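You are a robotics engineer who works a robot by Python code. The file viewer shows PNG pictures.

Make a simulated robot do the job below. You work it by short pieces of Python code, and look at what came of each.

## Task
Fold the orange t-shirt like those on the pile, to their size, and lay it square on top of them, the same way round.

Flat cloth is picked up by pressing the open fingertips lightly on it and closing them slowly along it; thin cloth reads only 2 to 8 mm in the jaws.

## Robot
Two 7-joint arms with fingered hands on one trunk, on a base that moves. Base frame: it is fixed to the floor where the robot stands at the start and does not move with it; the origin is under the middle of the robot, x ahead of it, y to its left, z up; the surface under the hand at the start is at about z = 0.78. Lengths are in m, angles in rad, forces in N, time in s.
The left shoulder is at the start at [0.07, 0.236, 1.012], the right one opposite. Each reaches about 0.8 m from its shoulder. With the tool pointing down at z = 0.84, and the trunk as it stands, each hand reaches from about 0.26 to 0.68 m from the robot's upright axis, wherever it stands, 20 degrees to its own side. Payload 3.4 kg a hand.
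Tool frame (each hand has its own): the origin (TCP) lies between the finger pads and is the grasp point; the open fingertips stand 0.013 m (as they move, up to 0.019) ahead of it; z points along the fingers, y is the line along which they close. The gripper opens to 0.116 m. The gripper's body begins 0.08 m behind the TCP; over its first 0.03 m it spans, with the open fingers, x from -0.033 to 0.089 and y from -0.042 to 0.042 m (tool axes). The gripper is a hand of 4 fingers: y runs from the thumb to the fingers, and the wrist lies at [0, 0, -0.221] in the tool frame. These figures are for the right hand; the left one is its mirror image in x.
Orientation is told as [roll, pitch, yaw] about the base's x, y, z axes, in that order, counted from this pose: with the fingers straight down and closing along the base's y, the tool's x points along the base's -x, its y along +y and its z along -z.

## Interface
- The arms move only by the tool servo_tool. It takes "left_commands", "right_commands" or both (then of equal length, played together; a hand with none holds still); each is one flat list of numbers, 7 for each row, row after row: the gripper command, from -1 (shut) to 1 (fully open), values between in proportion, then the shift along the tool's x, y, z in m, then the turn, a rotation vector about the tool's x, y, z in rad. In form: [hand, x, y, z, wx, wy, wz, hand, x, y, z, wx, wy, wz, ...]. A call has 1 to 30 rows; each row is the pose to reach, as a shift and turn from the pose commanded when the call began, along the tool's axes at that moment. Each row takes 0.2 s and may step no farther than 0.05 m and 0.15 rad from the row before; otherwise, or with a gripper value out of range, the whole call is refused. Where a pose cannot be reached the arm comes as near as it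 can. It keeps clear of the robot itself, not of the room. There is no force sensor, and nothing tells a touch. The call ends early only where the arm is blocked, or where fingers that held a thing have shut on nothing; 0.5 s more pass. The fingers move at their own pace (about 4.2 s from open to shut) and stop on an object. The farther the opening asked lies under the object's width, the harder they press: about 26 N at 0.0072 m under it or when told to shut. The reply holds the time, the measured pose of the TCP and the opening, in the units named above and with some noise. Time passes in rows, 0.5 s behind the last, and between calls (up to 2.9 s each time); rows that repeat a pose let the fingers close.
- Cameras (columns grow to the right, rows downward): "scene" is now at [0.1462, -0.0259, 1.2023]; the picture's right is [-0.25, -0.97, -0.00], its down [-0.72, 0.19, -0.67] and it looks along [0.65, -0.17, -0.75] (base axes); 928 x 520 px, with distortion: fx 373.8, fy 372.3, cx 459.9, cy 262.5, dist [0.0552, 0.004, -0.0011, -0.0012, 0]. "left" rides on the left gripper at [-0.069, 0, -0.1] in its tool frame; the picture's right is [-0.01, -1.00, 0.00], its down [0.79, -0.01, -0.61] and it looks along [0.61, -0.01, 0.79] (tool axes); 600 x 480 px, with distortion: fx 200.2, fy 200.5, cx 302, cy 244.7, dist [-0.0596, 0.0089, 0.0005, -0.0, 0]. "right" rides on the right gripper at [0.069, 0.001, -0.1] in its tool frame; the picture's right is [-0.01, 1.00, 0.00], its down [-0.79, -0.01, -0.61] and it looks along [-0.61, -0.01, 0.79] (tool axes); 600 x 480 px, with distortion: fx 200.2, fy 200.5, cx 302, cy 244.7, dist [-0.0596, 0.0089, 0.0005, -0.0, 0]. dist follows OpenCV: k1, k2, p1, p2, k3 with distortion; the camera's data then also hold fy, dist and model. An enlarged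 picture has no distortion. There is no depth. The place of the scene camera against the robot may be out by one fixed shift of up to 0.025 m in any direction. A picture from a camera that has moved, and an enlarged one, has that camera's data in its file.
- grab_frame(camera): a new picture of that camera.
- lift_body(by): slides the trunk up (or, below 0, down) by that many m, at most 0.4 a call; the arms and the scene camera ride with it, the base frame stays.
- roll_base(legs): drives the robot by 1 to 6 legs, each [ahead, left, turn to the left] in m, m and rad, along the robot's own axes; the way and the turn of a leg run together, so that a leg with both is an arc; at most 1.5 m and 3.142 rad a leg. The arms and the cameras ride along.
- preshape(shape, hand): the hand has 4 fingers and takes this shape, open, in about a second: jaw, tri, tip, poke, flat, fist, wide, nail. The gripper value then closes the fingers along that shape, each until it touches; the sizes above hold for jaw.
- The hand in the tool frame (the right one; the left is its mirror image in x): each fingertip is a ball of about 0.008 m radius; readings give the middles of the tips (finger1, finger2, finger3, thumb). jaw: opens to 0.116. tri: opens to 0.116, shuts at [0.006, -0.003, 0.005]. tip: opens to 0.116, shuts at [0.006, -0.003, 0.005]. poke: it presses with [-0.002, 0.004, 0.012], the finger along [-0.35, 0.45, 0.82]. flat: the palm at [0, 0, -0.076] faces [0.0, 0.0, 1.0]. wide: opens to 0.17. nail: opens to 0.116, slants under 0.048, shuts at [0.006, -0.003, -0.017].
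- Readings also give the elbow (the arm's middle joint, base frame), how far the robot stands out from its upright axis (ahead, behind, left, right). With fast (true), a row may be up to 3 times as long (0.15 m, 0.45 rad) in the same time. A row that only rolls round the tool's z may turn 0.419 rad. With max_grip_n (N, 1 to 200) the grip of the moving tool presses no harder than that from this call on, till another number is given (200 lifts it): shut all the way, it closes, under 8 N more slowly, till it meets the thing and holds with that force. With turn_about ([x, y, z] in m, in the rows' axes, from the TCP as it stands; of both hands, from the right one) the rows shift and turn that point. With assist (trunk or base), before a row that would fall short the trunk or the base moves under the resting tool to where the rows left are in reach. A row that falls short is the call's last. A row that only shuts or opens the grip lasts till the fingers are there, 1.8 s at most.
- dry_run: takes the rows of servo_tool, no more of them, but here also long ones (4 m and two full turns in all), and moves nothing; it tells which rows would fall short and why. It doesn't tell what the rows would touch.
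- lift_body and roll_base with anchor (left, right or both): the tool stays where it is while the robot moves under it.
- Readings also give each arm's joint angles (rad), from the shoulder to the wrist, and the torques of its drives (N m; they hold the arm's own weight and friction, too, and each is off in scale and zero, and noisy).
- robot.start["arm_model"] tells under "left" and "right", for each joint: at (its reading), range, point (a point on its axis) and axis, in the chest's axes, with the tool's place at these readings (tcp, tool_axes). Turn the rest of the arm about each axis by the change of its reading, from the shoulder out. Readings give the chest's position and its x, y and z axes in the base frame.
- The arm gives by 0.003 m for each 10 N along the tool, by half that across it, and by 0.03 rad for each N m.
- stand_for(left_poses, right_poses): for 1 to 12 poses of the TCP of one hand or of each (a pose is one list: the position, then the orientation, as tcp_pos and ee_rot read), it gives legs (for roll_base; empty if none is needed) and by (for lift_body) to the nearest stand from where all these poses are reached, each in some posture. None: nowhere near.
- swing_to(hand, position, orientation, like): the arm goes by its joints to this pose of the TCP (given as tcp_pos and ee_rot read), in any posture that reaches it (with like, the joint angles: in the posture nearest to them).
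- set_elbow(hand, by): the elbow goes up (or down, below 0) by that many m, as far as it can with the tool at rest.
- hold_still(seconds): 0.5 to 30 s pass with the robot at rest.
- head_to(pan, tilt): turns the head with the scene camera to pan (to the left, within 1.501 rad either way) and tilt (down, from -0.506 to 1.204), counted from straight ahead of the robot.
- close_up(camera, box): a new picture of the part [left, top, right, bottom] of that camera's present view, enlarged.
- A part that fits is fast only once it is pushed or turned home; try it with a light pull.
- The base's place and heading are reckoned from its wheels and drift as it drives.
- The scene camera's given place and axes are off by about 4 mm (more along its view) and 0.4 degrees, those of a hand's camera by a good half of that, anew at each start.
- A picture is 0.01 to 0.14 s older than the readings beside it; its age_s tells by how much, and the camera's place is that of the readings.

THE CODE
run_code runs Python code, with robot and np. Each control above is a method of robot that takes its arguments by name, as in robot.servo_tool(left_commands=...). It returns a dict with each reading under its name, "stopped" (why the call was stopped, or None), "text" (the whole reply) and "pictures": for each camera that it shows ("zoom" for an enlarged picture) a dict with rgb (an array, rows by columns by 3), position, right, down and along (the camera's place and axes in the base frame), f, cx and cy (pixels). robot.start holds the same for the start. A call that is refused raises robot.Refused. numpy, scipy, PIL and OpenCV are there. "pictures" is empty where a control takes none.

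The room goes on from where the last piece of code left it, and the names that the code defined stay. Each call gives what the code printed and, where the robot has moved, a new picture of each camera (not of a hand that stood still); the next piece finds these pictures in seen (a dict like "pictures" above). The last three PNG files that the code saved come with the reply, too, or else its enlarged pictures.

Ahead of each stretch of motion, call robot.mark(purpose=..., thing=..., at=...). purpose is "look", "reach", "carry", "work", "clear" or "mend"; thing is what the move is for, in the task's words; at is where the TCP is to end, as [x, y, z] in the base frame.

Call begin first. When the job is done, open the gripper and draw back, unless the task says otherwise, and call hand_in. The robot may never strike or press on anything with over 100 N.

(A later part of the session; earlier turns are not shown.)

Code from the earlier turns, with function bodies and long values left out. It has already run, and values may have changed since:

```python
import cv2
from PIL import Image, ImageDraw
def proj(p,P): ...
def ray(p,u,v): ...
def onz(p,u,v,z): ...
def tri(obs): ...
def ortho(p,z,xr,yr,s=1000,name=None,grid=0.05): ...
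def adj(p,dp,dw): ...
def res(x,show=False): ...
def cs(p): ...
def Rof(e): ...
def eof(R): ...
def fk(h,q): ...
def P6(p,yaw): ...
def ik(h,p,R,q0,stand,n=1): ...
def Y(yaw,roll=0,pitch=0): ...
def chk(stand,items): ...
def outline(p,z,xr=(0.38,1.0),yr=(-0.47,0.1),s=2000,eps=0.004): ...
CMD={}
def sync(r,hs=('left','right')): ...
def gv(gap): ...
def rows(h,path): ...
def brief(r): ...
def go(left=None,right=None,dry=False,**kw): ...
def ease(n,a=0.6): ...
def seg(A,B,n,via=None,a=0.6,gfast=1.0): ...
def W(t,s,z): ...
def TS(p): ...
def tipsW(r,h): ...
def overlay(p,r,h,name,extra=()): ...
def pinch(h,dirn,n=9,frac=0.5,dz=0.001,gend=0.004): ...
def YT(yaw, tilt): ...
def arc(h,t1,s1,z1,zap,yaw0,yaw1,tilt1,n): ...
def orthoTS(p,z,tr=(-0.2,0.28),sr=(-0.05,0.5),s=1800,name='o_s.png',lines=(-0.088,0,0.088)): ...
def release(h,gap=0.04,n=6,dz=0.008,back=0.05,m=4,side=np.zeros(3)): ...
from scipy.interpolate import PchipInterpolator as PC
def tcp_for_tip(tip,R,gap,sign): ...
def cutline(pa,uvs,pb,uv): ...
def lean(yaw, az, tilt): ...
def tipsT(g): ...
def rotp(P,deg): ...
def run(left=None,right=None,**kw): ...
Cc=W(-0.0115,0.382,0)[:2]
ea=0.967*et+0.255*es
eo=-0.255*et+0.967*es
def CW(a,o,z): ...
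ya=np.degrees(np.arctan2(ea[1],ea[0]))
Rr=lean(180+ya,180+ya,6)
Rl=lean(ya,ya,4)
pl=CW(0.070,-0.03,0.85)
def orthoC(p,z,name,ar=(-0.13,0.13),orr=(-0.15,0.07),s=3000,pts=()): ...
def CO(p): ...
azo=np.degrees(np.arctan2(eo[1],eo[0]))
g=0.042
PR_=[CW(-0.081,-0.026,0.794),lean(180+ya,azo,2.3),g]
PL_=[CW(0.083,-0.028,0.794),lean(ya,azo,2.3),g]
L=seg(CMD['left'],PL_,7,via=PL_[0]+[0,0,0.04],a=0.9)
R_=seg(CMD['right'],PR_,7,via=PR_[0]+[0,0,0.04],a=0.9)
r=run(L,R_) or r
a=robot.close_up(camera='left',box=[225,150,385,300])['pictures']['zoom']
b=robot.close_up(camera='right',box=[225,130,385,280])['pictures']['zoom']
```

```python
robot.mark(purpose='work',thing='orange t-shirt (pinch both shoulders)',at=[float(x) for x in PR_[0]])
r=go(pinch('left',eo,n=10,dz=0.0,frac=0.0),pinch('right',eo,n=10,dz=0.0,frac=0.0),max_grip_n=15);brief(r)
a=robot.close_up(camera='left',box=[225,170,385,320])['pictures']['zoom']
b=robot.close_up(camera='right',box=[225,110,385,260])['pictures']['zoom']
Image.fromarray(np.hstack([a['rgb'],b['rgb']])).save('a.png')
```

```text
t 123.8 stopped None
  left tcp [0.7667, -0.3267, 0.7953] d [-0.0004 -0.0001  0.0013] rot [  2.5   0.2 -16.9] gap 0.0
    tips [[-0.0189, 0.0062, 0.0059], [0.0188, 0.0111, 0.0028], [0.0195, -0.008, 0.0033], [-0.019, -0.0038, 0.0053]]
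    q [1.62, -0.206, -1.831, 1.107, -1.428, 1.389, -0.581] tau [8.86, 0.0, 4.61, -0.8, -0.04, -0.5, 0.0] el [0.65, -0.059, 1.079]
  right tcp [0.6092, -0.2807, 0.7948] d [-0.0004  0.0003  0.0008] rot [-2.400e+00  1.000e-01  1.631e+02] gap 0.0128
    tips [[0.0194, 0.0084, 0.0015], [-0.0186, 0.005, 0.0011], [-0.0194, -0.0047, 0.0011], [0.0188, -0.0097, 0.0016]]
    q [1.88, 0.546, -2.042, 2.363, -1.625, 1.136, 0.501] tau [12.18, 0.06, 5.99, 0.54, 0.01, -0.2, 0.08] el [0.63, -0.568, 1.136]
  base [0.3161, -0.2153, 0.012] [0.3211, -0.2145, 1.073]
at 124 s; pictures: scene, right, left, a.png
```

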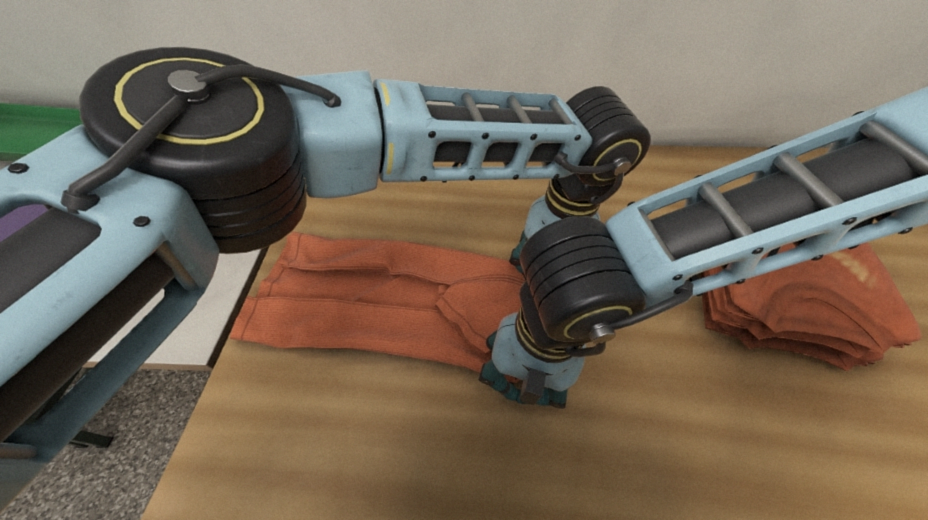

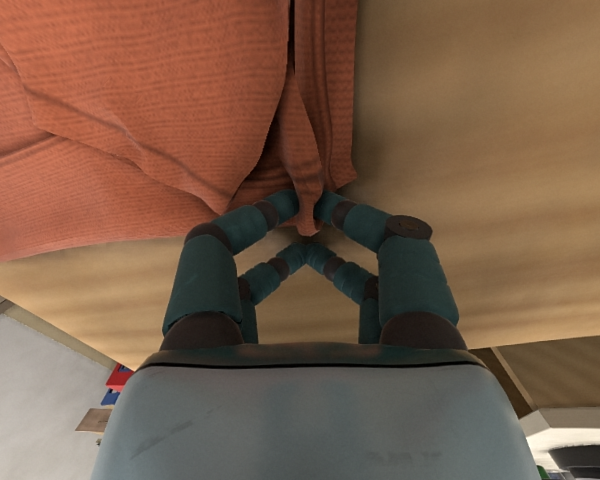

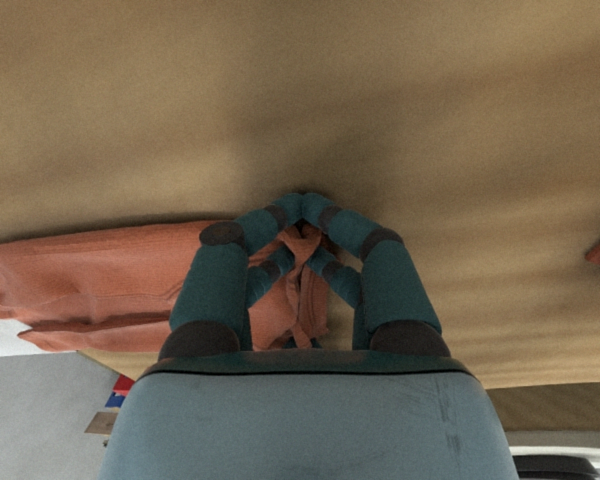

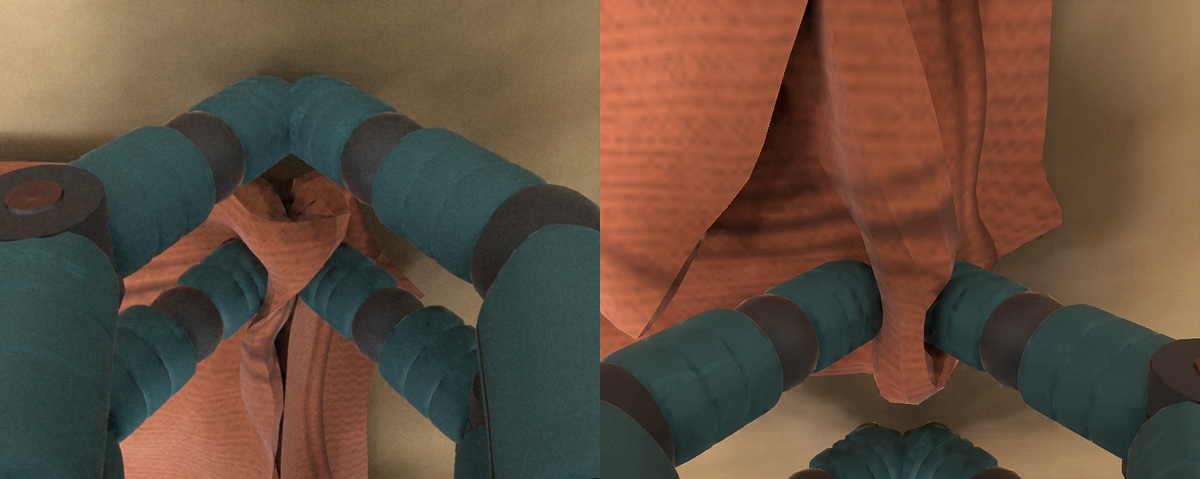

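```python
HS=0.082
def pair(M,psi,tilt,gap=0.0,hs=None,ltilt=None):
    hs=hs or HS;a=np.radians(psi);e=np.array([np.cos(a),np.sin(a),0]);M=np.array(M,float)
    # tilt>0: wrists lean toward the hem end (left of psi)
    return [M+e*hs,lean(psi,psi+90,tilt if ltilt is None else ltilt),gap],[M-e*hs,lean(psi+180,psi+90,tilt),gap]
M0=(CMD['left'][0]+CMD['right'][0])/2;print(M0,np.linalg.norm(CMD['left'][0]-CMD['right'][0]))
def pairpath(key,n):
    key=np.array(key,float);f=PC(key[:,0],key[:,1:]);L=[];R_=[]
    for i in range(1,n+1):
        v=f(i);l,rr=pair(v[:3],v[3],v[4]);L.append(l);R_.append(rr)
    return L,R_
L,R_=pairpath([[0,*M0,-16.8,-2.3],[3,M0[0]+0.003,M0[1]-0.006,0.812,-15,-2],[7,0.699,-0.328,0.845,-10,-2],[10,0.703,-0.335,0.87,-7,-2]],10)
robot.mark(purpose='work',thing='orange t-shirt (fold the collar end onto the hem)',at=[float(x) for x in R_[-1][0]])
r=run(L,R_) or r;brief(r)
```

```text
[ 0.68835574 -0.30379919  0.794     ] 0.16402154309724082
t 126.6 stopped None
  left tcp [0.7844, -0.3459, 0.8691] d [ 0.     -0.0009 -0.0009] rot [ 2.1  0.3 -7.1] gap 0.0
    tips [[-0.0189, 0.0062, 0.0059], [0.0191, 0.0104, 0.0033], [0.0195, -0.008, 0.0033], [-0.019, -0.0038, 0.0053]]
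    q [1.723, -0.3, -1.731, 0.899, -1.344, 1.534, -0.52] tau [10.84, 0.88, 4.47, -1.43, -0.08, -0.14, -0.05] el [0.639, -0.084, 1.106]
  right tcp [0.6215, -0.3255, 0.8699] d [-0.0001 -0.0005 -0.0001] rot [ -2.   0. 173.] gap 0.0128
    tips [[0.0194, 0.0084, 0.0015], [-0.0186, 0.005, 0.0011], [-0.0194, -0.0047, 0.0011], [0.0188, -0.0097, 0.0016]]
    q [2.058, 0.803, -1.936, 2.428, -1.356, 1.288, 0.094] tau [11.68, -0.88, 6.48, -0.81, 0.04, -0.06, 0.04] el [0.581, -0.626, 1.161]
  base [0.3161, -0.2153, 0.01] [0.3217, -0.2152, 1.072]
at 127 s; pictures: scene, right, left
```

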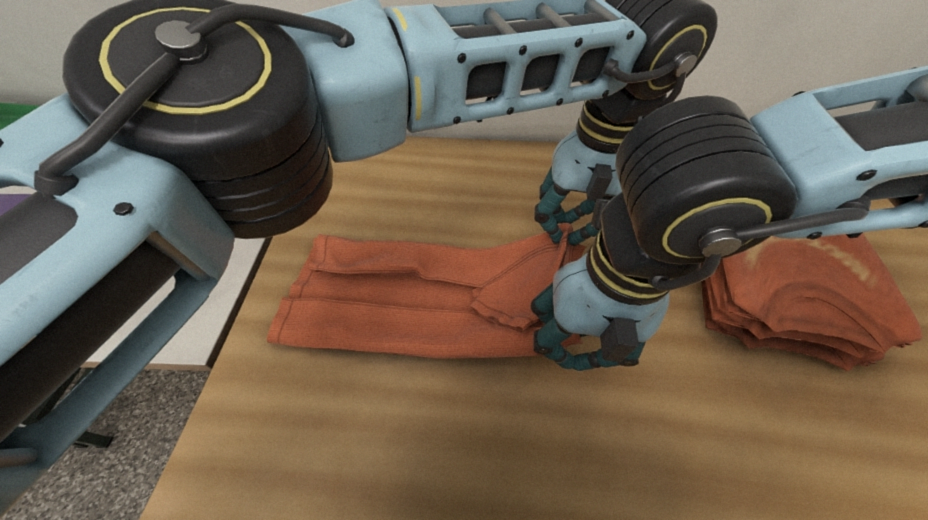

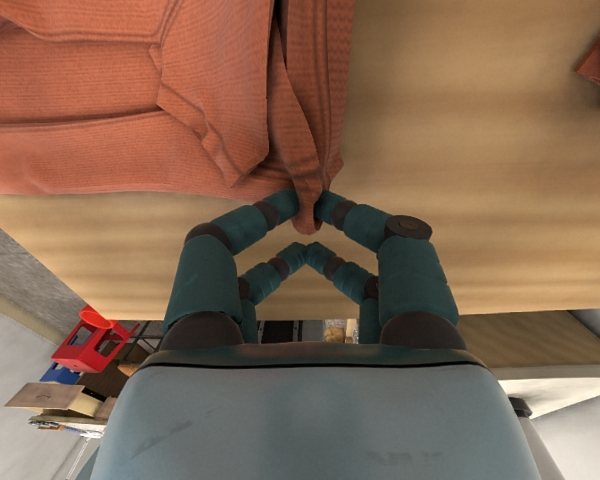

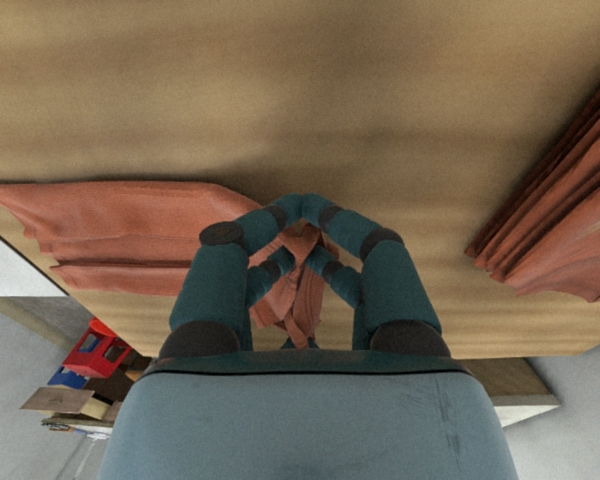

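```python
L,R_=pairpath([[0,0.703,-0.335,0.87,-7,-2],[6,0.705,-0.332,0.935,-6,-2],[12,0.706,-0.325,0.99,-6,0],[15,0.708,-0.305,0.98,-6,2]],15)
r=run(L,R_) or r;brief(r)
sc=cs(robot.close_up(camera='scene',box=[280,150,700,400])['pictures']['zoom']);orthoTS(sc,0.787,tr=(-0.15,0.25),sr=(0.0,0.5),name='o_s.png',lines=())
Image.fromarray(sc['rgb']).save('a.png')
```

```text
t 130.2 stopped None
  left tcp [0.7895, -0.315, 0.9795] d [-0.0001 -0.0014 -0.0005] rot [-1.6 -0.1 -6.1] gap 0.0
    tips [[-0.0189, 0.0062, 0.0059], [0.0191, 0.0104, 0.0033], [0.0195, -0.008, 0.0033], [-0.019, -0.0038, 0.0053]]
    q [1.894, -0.145, -1.581, 1.0, -1.258, 1.665, -0.52] tau [10.19, 1.94, 4.98, -2.38, -0.07, -0.01, -0.04] el [0.64, -0.044, 1.157]
  right tcp [0.626, -0.2968, 0.9798] d [-0.0004 -0.0004 -0.0002] rot [2.000e+00 1.000e-01 1.739e+02] gap 0.0126
    tips [[0.0194, 0.0084, 0.0015], [-0.0186, 0.005, 0.0011], [-0.0194, -0.0047, 0.0011], [0.0188, -0.0097, 0.0016]]
    q [2.241, 0.642, -1.723, 2.21, -0.99, 1.51, 0.038] tau [11.82, -0.72, 6.25, -1.99, 0.02, -0.14, 0.02] el [0.579, -0.589, 1.216]
  base [0.3161, -0.2153, 0.01] [0.3217, -0.2149, 1.0722]
at 130 s; pictures: scene, right, left, o_s.png, a.png
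```

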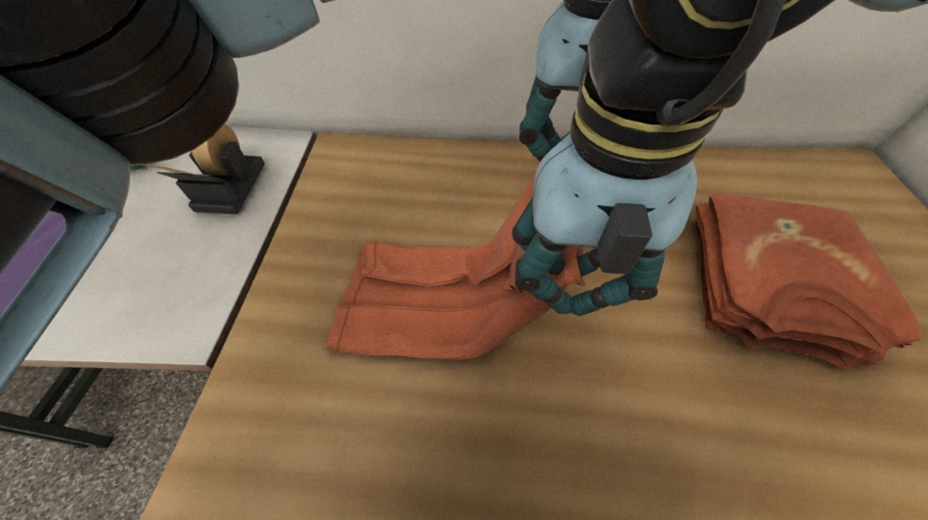

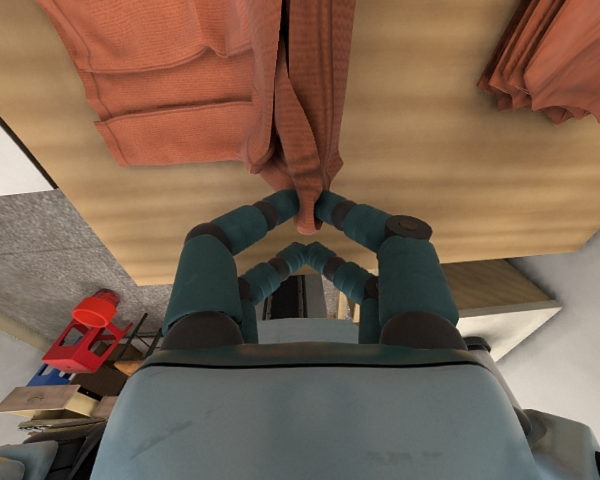

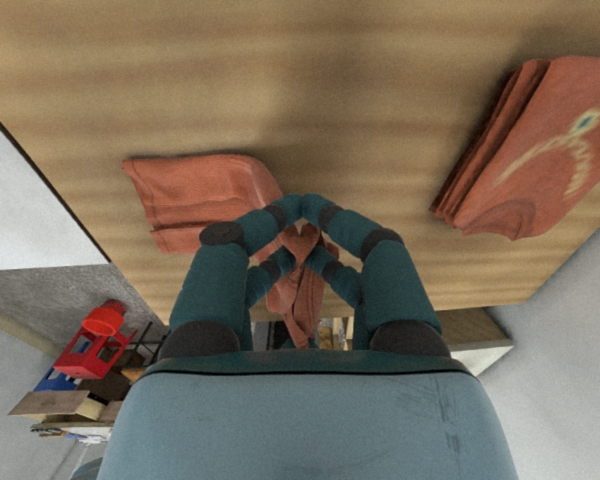

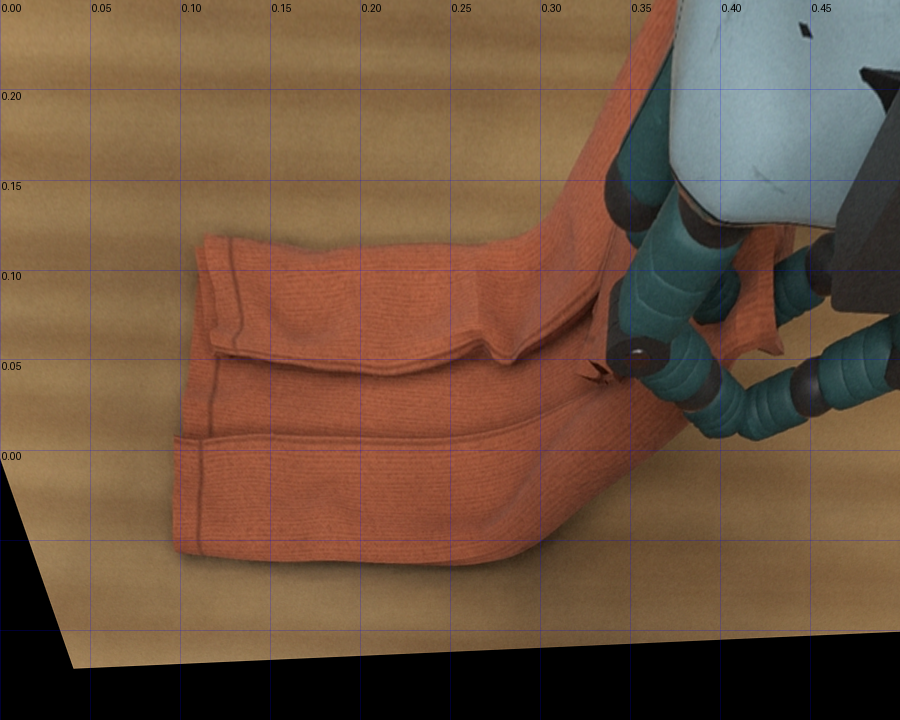

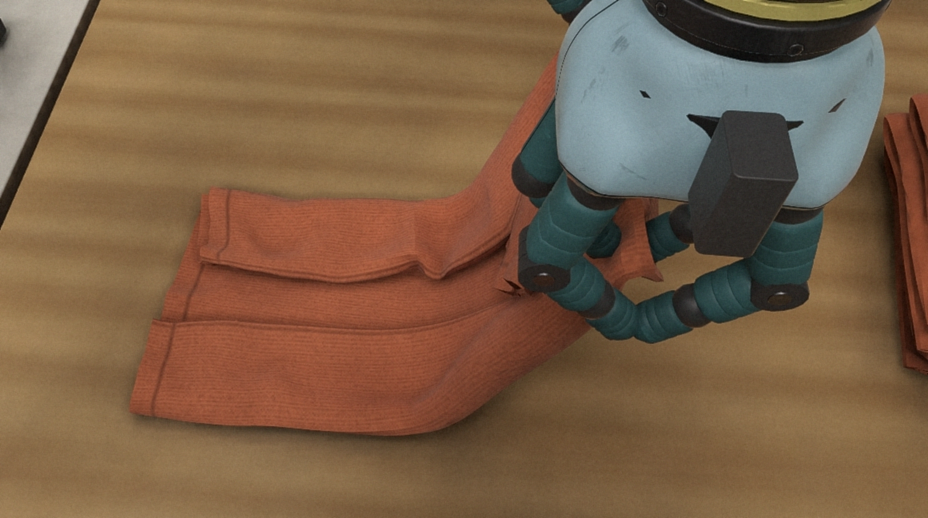

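```python
def K(i,t,s,z,psi,tl): return [i,*W(t,s,z),psi,tl]
t0,s0=TS([0.708,-0.305])
L,R_=pairpath([K(0,t0,s0,0.98,-6,2),K(4,0.022,0.318,0.957,-5.5,6),K(8,0.026,0.276,0.923,-5,12),K(12,0.028,0.234,0.888,-4.5,17),K(16,0.029,0.194,0.850,-4.5,22),K(19,0.029,0.174,0.826,-4.5,24),K(21,0.029,0.168,0.817,-4.5,25)],21)
robot.mark(purpose='work',thing='orange t-shirt (fold the collar end onto the hem)',at=[float(x) for x in R_[-1][0]])
r=run(L,R_) or r;brief(r)
sc=cs(robot.close_up(camera='scene',box=[280,180,640,400])['pictures']['zoom']);orthoTS(sc,0.795,tr=(-0.15,0.25),sr=(0.0,0.5),name='o_s.png',lines=())
Image.fromarray(sc['rgb']).save('a.png')
```

```text
t 136.3 stopped None
  left tcp [0.8094, -0.1239, 0.817] d [-0.0001 -0.0005  0.    ] rot [-24.9  -0.1  -4.6] gap 0.0
    tips [[-0.0189, 0.0062, 0.0059], [0.0183, 0.009, 0.0035], [0.0188, -0.0098, 0.0044], [-0.019, -0.0038, 0.0053]]
    q [1.492, 0.744, -1.628, 1.655, -1.326, 1.154, -0.824] tau [9.59, -0.38, 5.81, -0.19, 0.12, -0.57, -0.03] el [0.606, 0.188, 1.053]
  right tcp [0.6459, -0.1101, 0.8166] d [-0.0001  0.0004 -0.0004] rot [ 25.   -0.2 175.6] gap 0.01
    tips [[0.0189, 0.0087, 0.0032], [-0.0192, 0.0049, 0.0018], [-0.0185, -0.0059, 0.0017], [0.0189, -0.0088, 0.0016]]
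    q [1.644, -0.401, -1.813, 1.216, -1.365, 1.773, 0.103] tau [13.54, 0.75, 7.03, -0.16, 0.07, 0.4, 0.05] el [0.63, -0.316, 1.083]
  base [0.3161, -0.2153, 0.012] [0.3218, -0.2123, 1.0722]
at 136 s; pictures: scene, right, left, o_s.png, a.png
```

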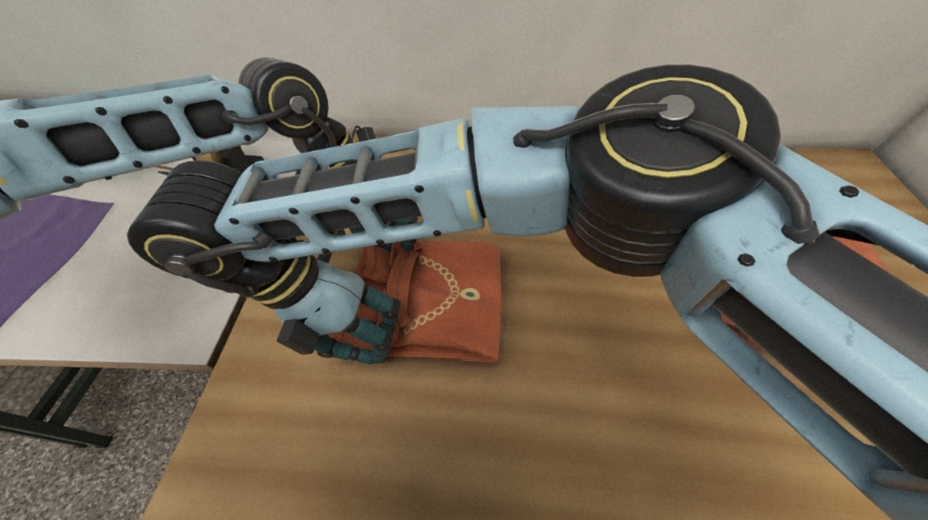

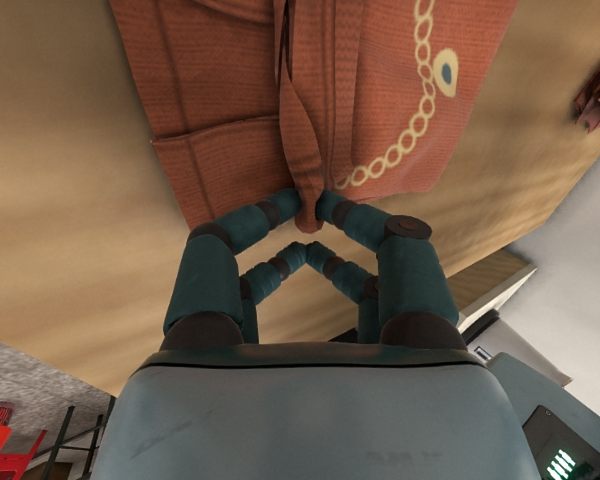

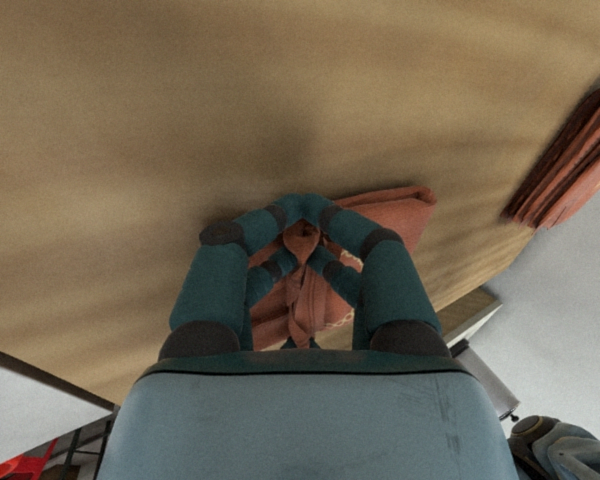

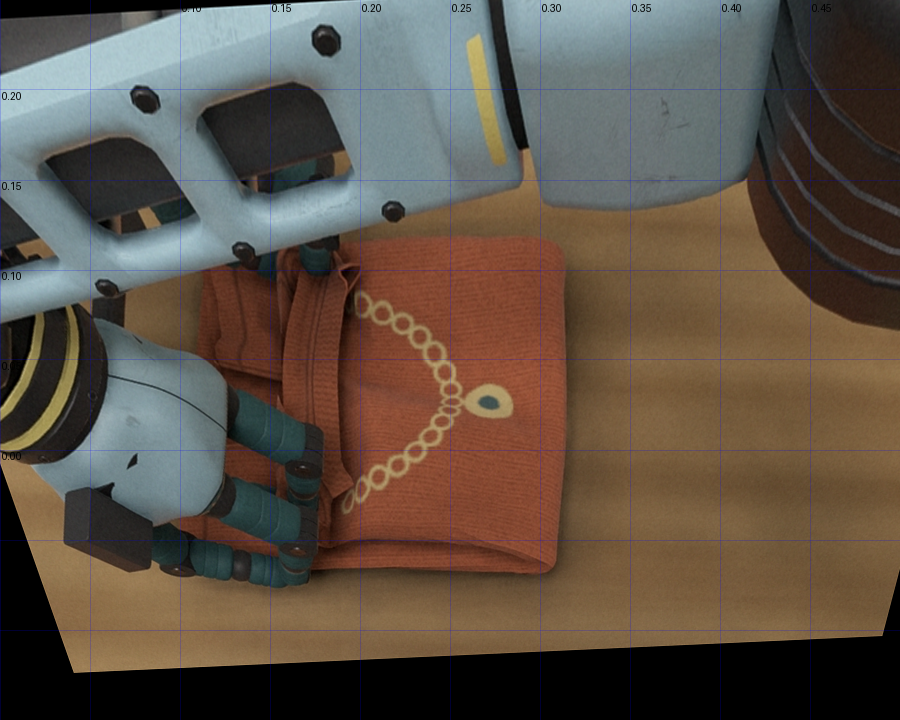

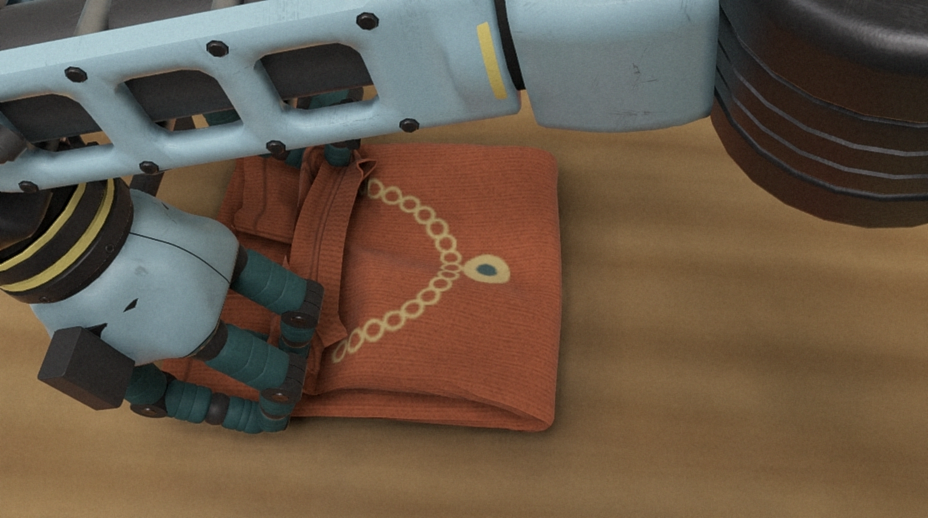

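```python
l,rr=pair(W(0.029,0.172,0.826),-4.5,0,gap=0.056)
L=seg(CMD['left'],l,10,gfast=2.0,a=0.3);R_=seg(CMD['right'],rr,10,gfast=2.0,a=0.3)
robot.mark(purpose='work',thing='orange t-shirt (let the collar end down)',at=[float(x) for x in rr[0]])
r=run(L,R_) or r;brief(r)
sc=cs(robot.close_up(camera='scene',box=[320,215,540,385])['pictures']['zoom'])
a=robot.close_up(camera='left',box=[190,160,450,370])['pictures']['zoom']
b=robot.close_up(camera='right',box=[150,0,500,280])['pictures']['zoom']
```

```text
t 138.8 stopped None
  left tcp [0.8097, -0.1284, 0.826] d [ 0.0004 -0.001   0.    ] rot [ 0.  -0.1 -4.5] gap 0.0558
    tips [[-0.0191, 0.0356, 0.0051], [0.0193, 0.0353, 0.0048], [0.0194, -0.0363, 0.0038], [-0.0188, -0.0359, 0.0047]]
    q [1.662, 0.475, -1.765, 1.587, -1.496, 1.415, -0.559] tau [11.17, -0.46, 6.16, -0.8, -0.14, 0.03, 0.03] el [0.642, 0.124, 1.093]
  right tcp [0.6458, -0.1145, 0.8262] d [-0.      0.      0.0002] rot [-1.000e-01  2.000e-01  1.756e+02] gap 0.0553
    tips [[0.0185, 0.0363, 0.0057], [-0.0189, 0.0368, 0.0047], [-0.0192, -0.0362, 0.006], [0.0187, -0.0358, 0.0044]]
    q [1.655, -0.012, -1.716, 1.726, -1.517, 1.414, 0.241] tau [13.7, 0.36, 8.0, 0.33, -0.12, -0.2, 0.04] el [0.662, -0.416, 1.094]
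  base [0.3161, -0.2153, 0.012] [0.3219, -0.2132, 1.0754]
at 139 s; pictures: scene, right, left, 215_zoom.png, 216_zoom.png, 217_zoom.png
```

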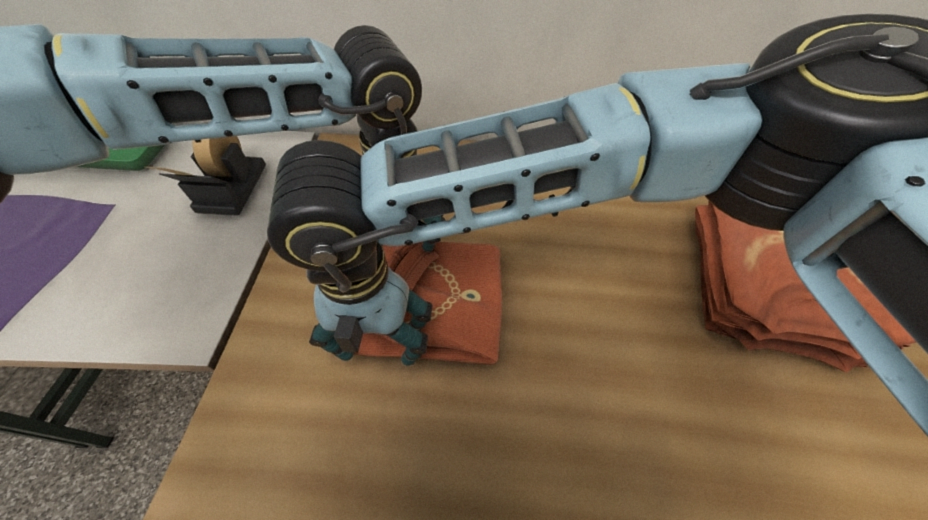

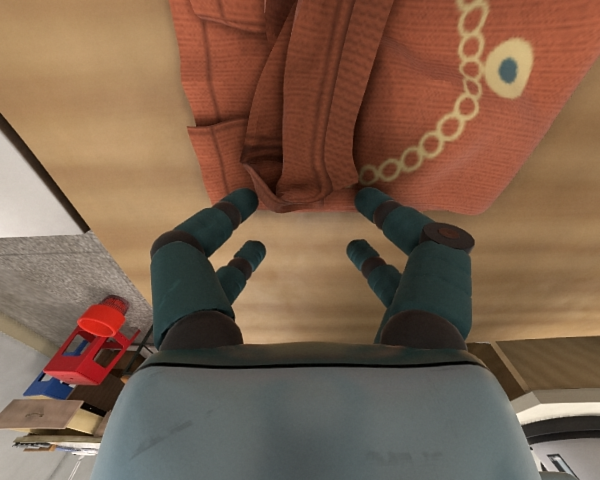

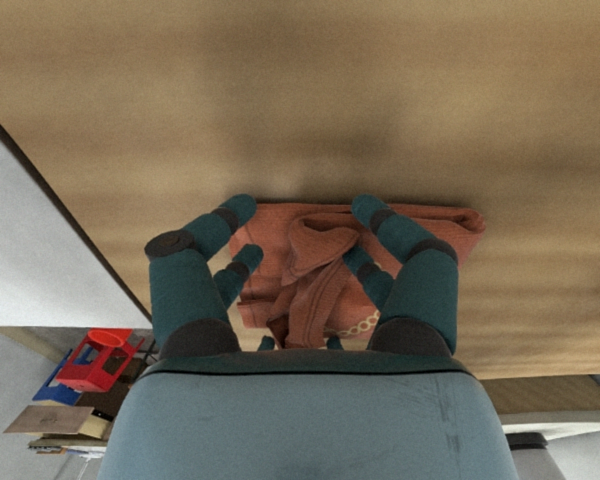

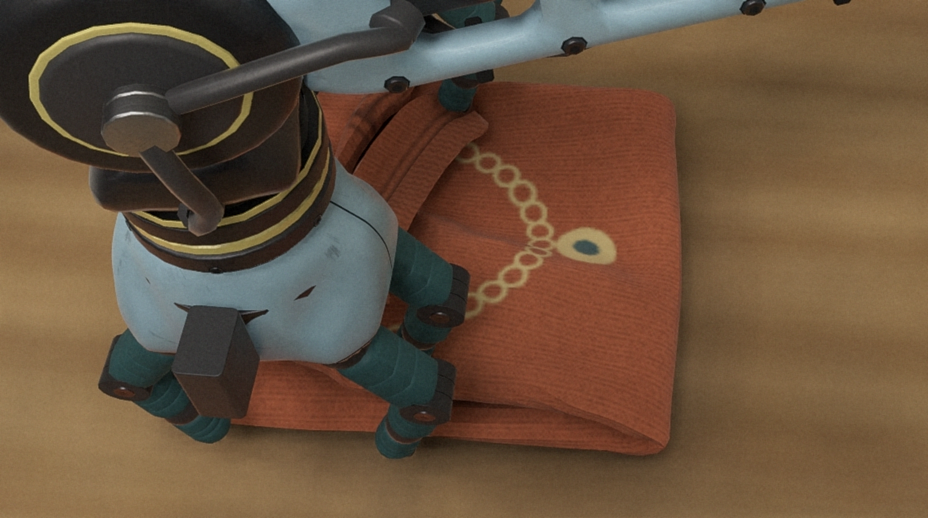

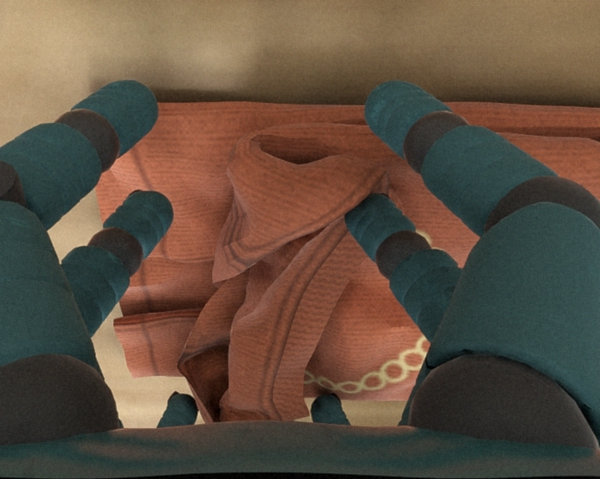

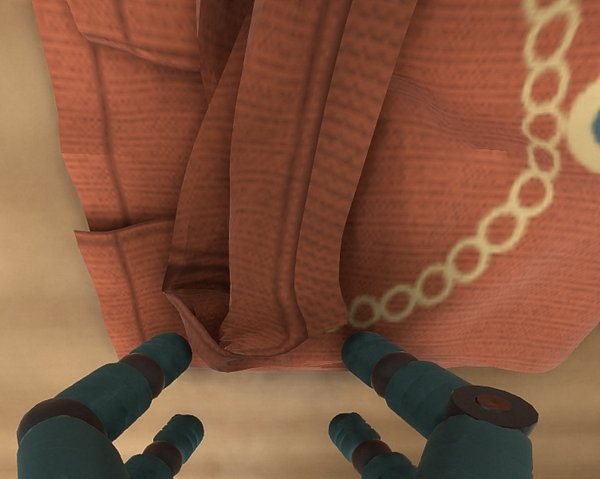

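```python
RP=seen['right'];LP=seen['left']
for k,o in {'gem':[(sc,586,247),(RP,509,69)],'chainmid':[(sc,541,246),(RP,471,68)],'nearTip':[(b,337,329),(a,308,416)],'nearFlapC':[(b,163,291),(a,178,362)],'farTip':[(sc,487,124),(a,388,176)],
 'link1':[(b,365,312),(a,322,386)],'link3':[(b,432,282),(a,372,380)],'hemflap':[(b,75,231),(a,113,321)],'foldnear':[(sc,665,450),(RP,478,214)]}.items():
    X,e=tri(o);print(k,X.round(4),TS(X).round(4),e)
band=[(415,0),(385,100),(355,190),(341,260),(340,320)]
for uv in [(445,170),(428,200),(412,230)]:
    ee,X=cutline(b,band,sc,uv);print('band edge',uv,TS(X).round(4),X[2].round(4),ee)
for h in('left','right'): print(h,[np.r_[TS(x),x[2]].round(4).tolist() for x in tipsW(r,h)])
```

```text
gem [ 0.7185 -0.2227  0.8016] [0.0236 0.274 ] [array([ 1.9, -3.3]), array([-4.2,  3.4])]
chainmid [ 0.7195 -0.2031  0.801 ] [0.0239 0.2544] [array([ 2.7, -4. ]), array([-4.6,  4.1])]
nearTip [ 0.6749 -0.1422  0.8301] [-0.0228  0.1951] [array([1.4, 0.1]), array([-1. , -0.2])]
nearFlapC [ 0.6859 -0.0815  0.8073] [-0.0141  0.1341] [array([-0.6,  0.1]), array([ 0.5, -0.1])]
farTip [ 0.7854 -0.1746  0.7991] [0.0887 0.2235] [array([-1.5,  0.4]), array([ 2. , -0.4])]
link1 [ 0.6756 -0.1522  0.8172] [-0.0218  0.2051] [array([-5. , -0.6]), array([3.5, 1.2])]
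link3 [ 0.6841 -0.1734  0.8194] [-0.0125  0.226 ] [array([-1.4, -0.1]), array([0.9, 0.4])]
hemflap [ 0.7065 -0.052   0.7969] [0.0054 0.1039] [array([-0.8,  0. ]), array([ 0.6, -0.2])]
foldnear [ 0.6291 -0.2535  0.7906] [-0.0646  0.308 ] [array([ 0.7, -0.7]), array([-0.5,  0.2])]
band edge (445, 170) [0.0472 0.2083] 0.8177 24.0
band edge (428, 200) [0.0321 0.2036] 0.8187 0.4
band edge (412, 230) [0.0158 0.1987] 0.8201 0.7999999999999999
left [[0.132, 0.1418, 0.8209], [0.0936, 0.1404, 0.8212], [0.0904, 0.2119, 0.8222], [0.1286, 0.2132, 0.8213]]
right [[-0.0359, 0.2055, 0.8205], [-0.0733, 0.2045, 0.8214], [-0.0706, 0.1315, 0.8202], [-0.0328, 0.1335, 0.8219]]
at 139 s; pictures: none, as the robot has not moved
```

```python
for i,(s_,r_) in enumerate(zip([(531,260),(520,271),(506,282),(491,294),(476,307)],[(471,87),(465,107),(451,128),(431,146),(410,160)])):
    X,e=tri([(sc,*s_),(RP,*r_)]);print(i+1,TS(X).round(4),X[2].round(4),e)
for i,(s_,r_) in enumerate(zip([(540,229),(536,212),(524,193),(508,175),(489,161),(468,152)],[(470,47),(472,20)])):
    X,e=tri([(sc,*s_),(RP,*r_)]);print('far',i+1,TS(X).round(4),X[2].round(4),e)
a5=robot.close_up(camera='left',box=[270,195,490,345])
```

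```text
1 [0.0146 0.2517] 0.8074 [array([ 5.4, -7.5]), array([-8.7,  7.2])]
2 [0.0063 0.2479] 0.8126 [array([ 6.4, -8.1]), array([-9.5,  7.2])]
3 [-0.0019  0.2423] 0.816 [array([ 6.1, -6.6]), array([-7.8,  5.3])]
4 [-0.0092  0.2358] 0.816 [array([ 4.2, -3.8]), array([-4.6,  2.8])]
5 [-0.0157  0.2288] 0.8139 [array([ 1.4, -1.1]), array([-1.3,  0.8])]
far 1 [0.0329 0.2529] 0.7989 [array([ 1.3, -2. ]), array([-2.3,  2.3])]
far 2 [0.0423 0.2506] 0.798 [array([ 1.1, -1.9]), array([-2.4,  2.6])]
at 139 s; pictures: 219_zoom.png
```

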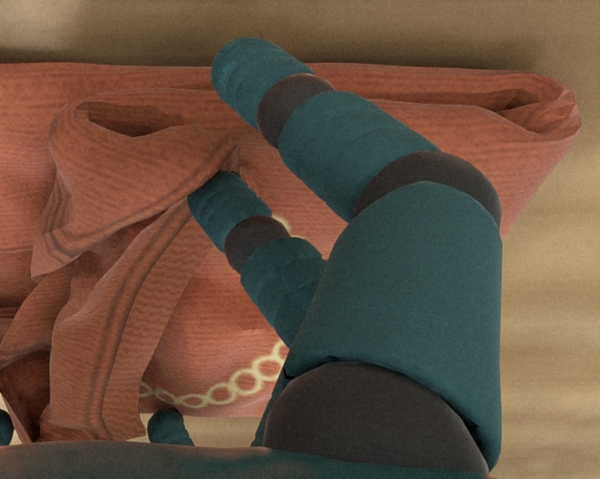

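```python
def strokepath(key,n,psi,hand):
    key=np.array(key,float);f=PC(key[:,0],key[:,1:]);out=[]
    for i in range(1,n+1):
        t,s,z,tl_,g=f(i)
        if hand=='left': R=lean(psi,psi+90,tl_);loc=np.array([0.019,-(g/2+0.008),0.0048])
        else: R=lean(psi+180,psi+90,tl_);loc=np.array([0.019,(g/2+0.008),0.0048])
        out.append([W(t,s,z)-R@loc,R,g])
    return out
L=strokepath([[0,0.0904,0.212,0.822,0,0.056],[4,0.090,0.243,0.824,-12,0.07],[6,0.089,0.245,0.810,-15,0.072],[10,0.088,0.208,0.8095,-15,0.072],[14,0.086,0.170,0.814,-14,0.072],[18,0.084,0.130,0.816,-12,0.072],[21,0.083,0.104,0.818,-10,0.072],[24,0.083,0.095,0.85,-5,0.072]],24,-4.5,'left')
R_=strokepath([[0,-0.0359,0.2055,0.8205,0,0.056],[4,-0.032,0.214,0.827,-12,0.07],[6,-0.030,0.215,0.824,-15,0.072],[10,-0.030,0.198,0.823,-15,0.072],[14,-0.031,0.163,0.821,-14,0.072],[18,-0.033,0.123,0.819,-12,0.072],[21,-0.034,0.097,0.819,-10,0.072],[24,-0.034,0.088,0.85,-5,0.072]],24,-4.5,'right')
print((L[0][0]-CMD['left'][0]).round(4),(R_[0][0]-CMD['right'][0]).round(4),min(np.linalg.norm(a[0]-b[0]) for a,b in zip(L,R_)))
robot.mark(purpose='work',thing='orange t-shirt (stroke the collar flat)',at=[float(x) for x in R_[-1][0]])
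r=run(L,R_) or r;brief(r)
sc=cs(robot.close_up(camera='scene',box=[290,215,540,385])['pictures']['zoom'])
a=robot.close_up(camera='left',box=[320,170,560,370])['pictures']['zoom']
b=robot.close_up(camera='right',box=[300,0,600,280])['pictures']['zoom']
```

```text
[-0.0003 -0.0108  0.0045] [ 0.0006 -0.0012  0.0049] 0.15518152971092403
t 144.2 stopped None
  left tcp [0.8067, -0.0045, 0.8588] d [ 0.0001 -0.0004  0.0002] rot [ 5.  -0.2 -4.7] gap 0.0714
    tips [[-0.0196, 0.043, 0.005], [0.0194, 0.0438, 0.0055], [0.0193, -0.0424, 0.0043], [-0.0191, -0.044, 0.0045]]
    q [1.799, 0.782, -1.831, 1.737, -1.491, 1.511, -0.728] tau [10.3, -0.03, 6.43, -1.39, 0.07, 0.07, -0.06] el [0.596, 0.197, 1.114]
  right tcp [0.6523, 0.0101, 0.8585] d [ 0.0002  0.0001 -0.0001] rot [ -5.2  -0.2 175.7] gap 0.0721
    tips [[0.0185, 0.0438, 0.0053], [-0.0187, 0.0438, 0.0046], [-0.0186, -0.0443, 0.0051], [0.0192, -0.0439, 0.0049]]
    q [1.648, -0.396, -1.613, 1.204, -1.489, 1.438, 0.108] tau [14.33, 0.12, 7.61, -0.3, -0.04, -0.1, 0.01] el [0.63, -0.316, 1.09]
  base [0.3161, -0.2153, 0.01] [0.3217, -0.212, 1.0728]
at 144 s; pictures: scene, right, left, 222_zoom.png, 223_zoom.png, 224_zoom.png
```

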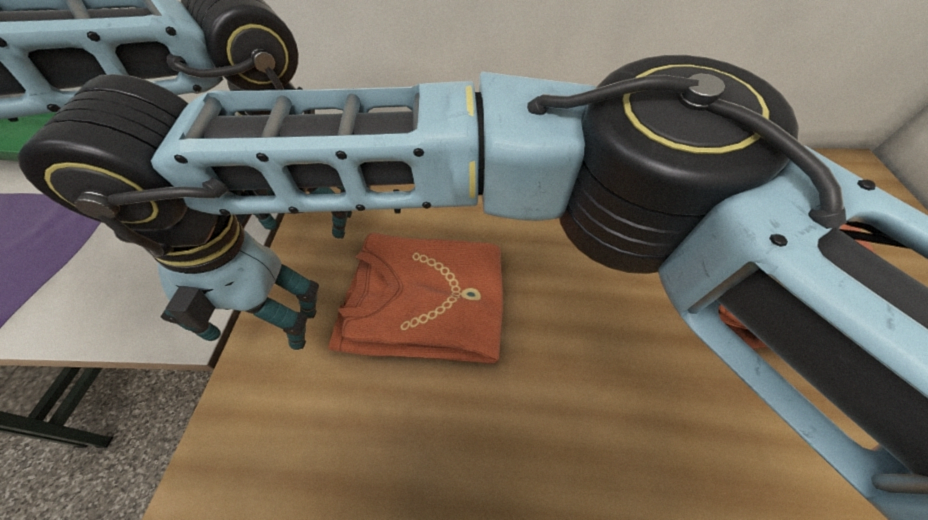

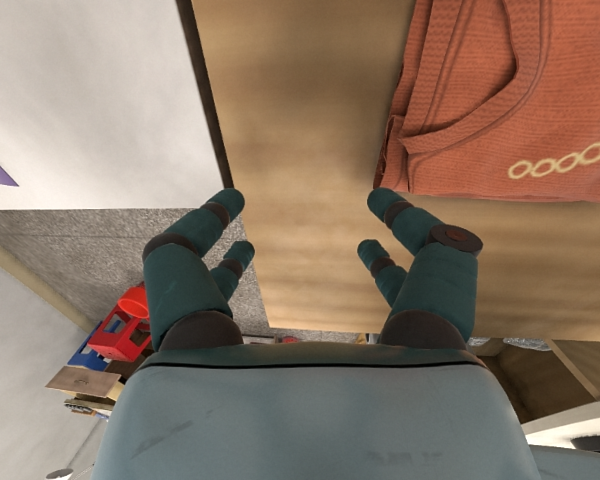

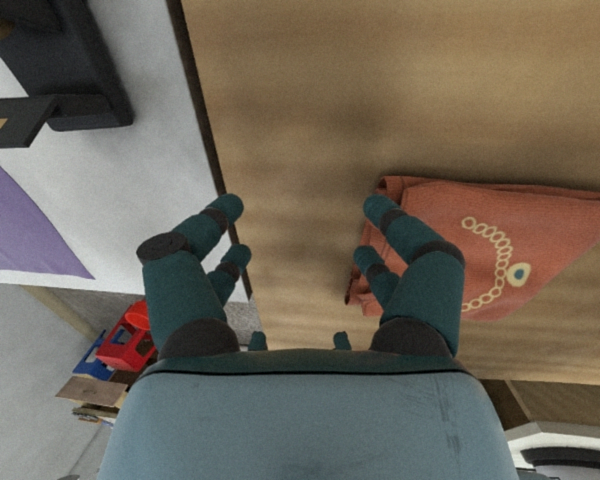

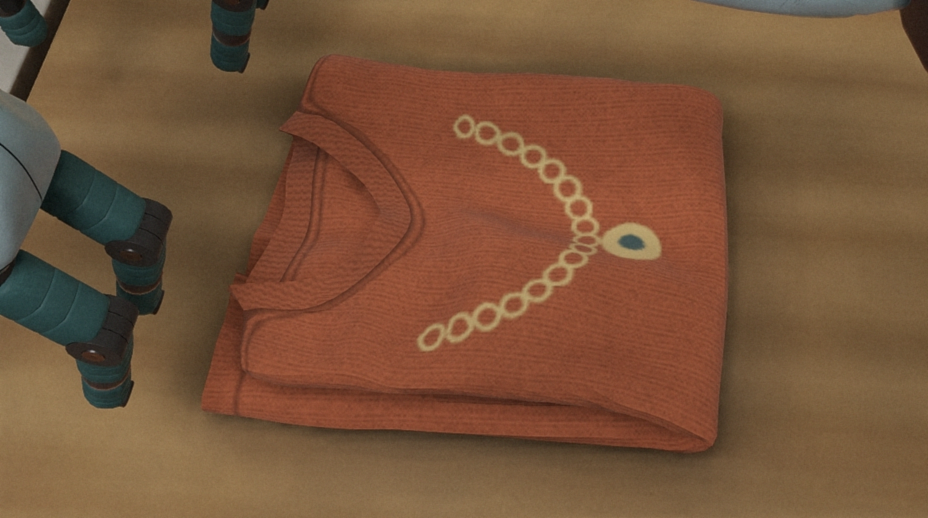

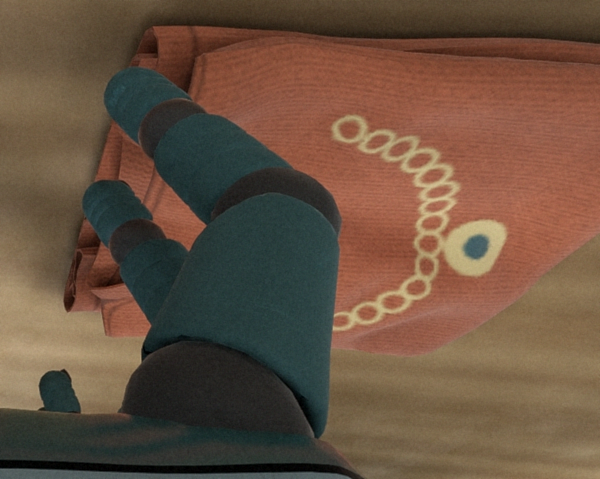

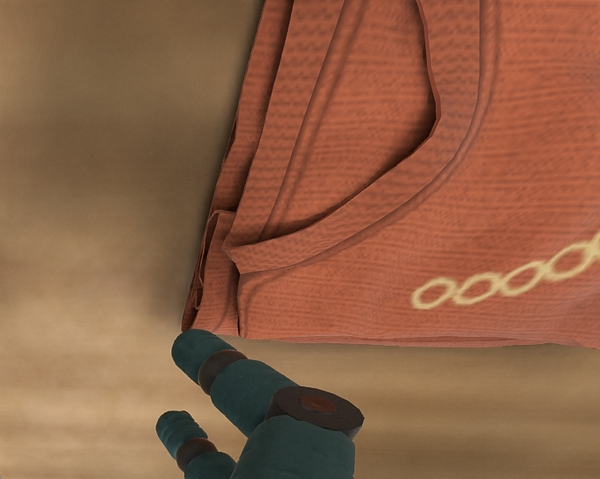

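```python
for k,s_,l_ in [('far8',(464,126),(350,129)),('far7',(487,133),(377,140)),('far5',(533,156),(420,162)),('far2',(578,208),(436,203)),('gem',(631,242),(475,247)),('n1',(576,259),(427,266)),('n2',(559,274),(417,288)),('n3',(538,290),(393,301)),('n4',(514,304),(368,312)),('n5',(487,316),(341,321)),('nearSh',(243,372),(105,335)),('farSh',(322,56),(203,55)),('hemnear',(201,409),(66,311))]:
    X,e=tri([(sc,*s_),(a,*l_)]);print(k,TS(X).round(4),X[2].round(4),e)
for k,s_,l_ in [('n8',(430,337),(433,292)),('n7',(459,326),(478,288)),('tip',(231,285),(222,248)),('sh',(243,372),(240,338))]:
    X,e=tri([(sc,*s_),(b,*l_)]);print(k,TS(X).round(4),X[2].round(4),e)
orthoTS(sc,0.798,tr=(-0.1,0.16),sr=(0.06,0.35),s=3000,name='o_s.png',lines=())
orthoTS(a,0.798,tr=(-0.1,0.16),sr=(0.06,0.35),s=3000,name='o_l.png',lines=())
c=robot.close_up(camera='scene',box=[325,300,505,380])
Image.fromarray(c['pictures']['zoom']['rgb']).save('a.png')
```

```text
far8 [0.0816 0.1925] 0.803 [array([ 0.3, -0.3]), array([-0.7,  0.2])]
far7 [0.0774 0.2037] 0.8038 [array([ 0.1, -0.1]), array([-0.3,  0.1])]
far5 [0.0665 0.2259] 0.802 [array([-0.,  0.]), array([ 0., -0.])]
far2 [0.0422 0.2481] 0.7975 [array([ 0.2, -0.2]), array([-0.5,  0.1])]
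gem [0.022  0.2721] 0.8028 [array([-0.5,  0.4]), array([ 0.9, -0.1])]
n1 [0.0122 0.2509] 0.807 [array([ 5. , -4.2]), array([-8.6,  0.8])]
n2 [0.0029 0.2458] 0.8125 [array([ 8.7, -6.9]), array([-14. ,   1.2])]
n3 [-0.0055  0.2382] 0.8139 [array([10.4, -7.8]), array([-15.2,   1.3])]
n4 [-0.013   0.2295] 0.8153 [array([12. , -8.4]), array([-16. ,   1.5])]
n5 [-0.0196  0.2195] 0.8164 [array([13.2, -8.5]), array([-16.1,   1.7])]
nearSh [-0.0497  0.1193] 0.81 [array([ 0.6, -0.1]), array([-0.5,  0.1])]
farSh [0.1137 0.124 ] 0.8136 [array([ 5.5, -2.9]), array([-9.5,  4. ])]
hemnear [-0.0576  0.0995] 0.7896 [array([ 2.3, -0.3]), array([-1.4,  0.5])]
n8 [-0.0287  0.1924] 0.8091 [array([ 3., -4.]), array([-6.5,  3.6])]
n7 [-0.0258  0.204 ] 0.8137 [array([ 2.2, -3.2]), array([-5.7,  2.9])]
tip [-0.0086  0.1044] 0.8063 [array([ 1.4, -1.1]), array([-1.6,  1.4])]
sh [-0.0482  0.1203] 0.8093 [array([ 4.1, -2.9]), array([-3.8,  2.5])]
at 144 s; pictures: o_s.png, o_l.png, a.png
```

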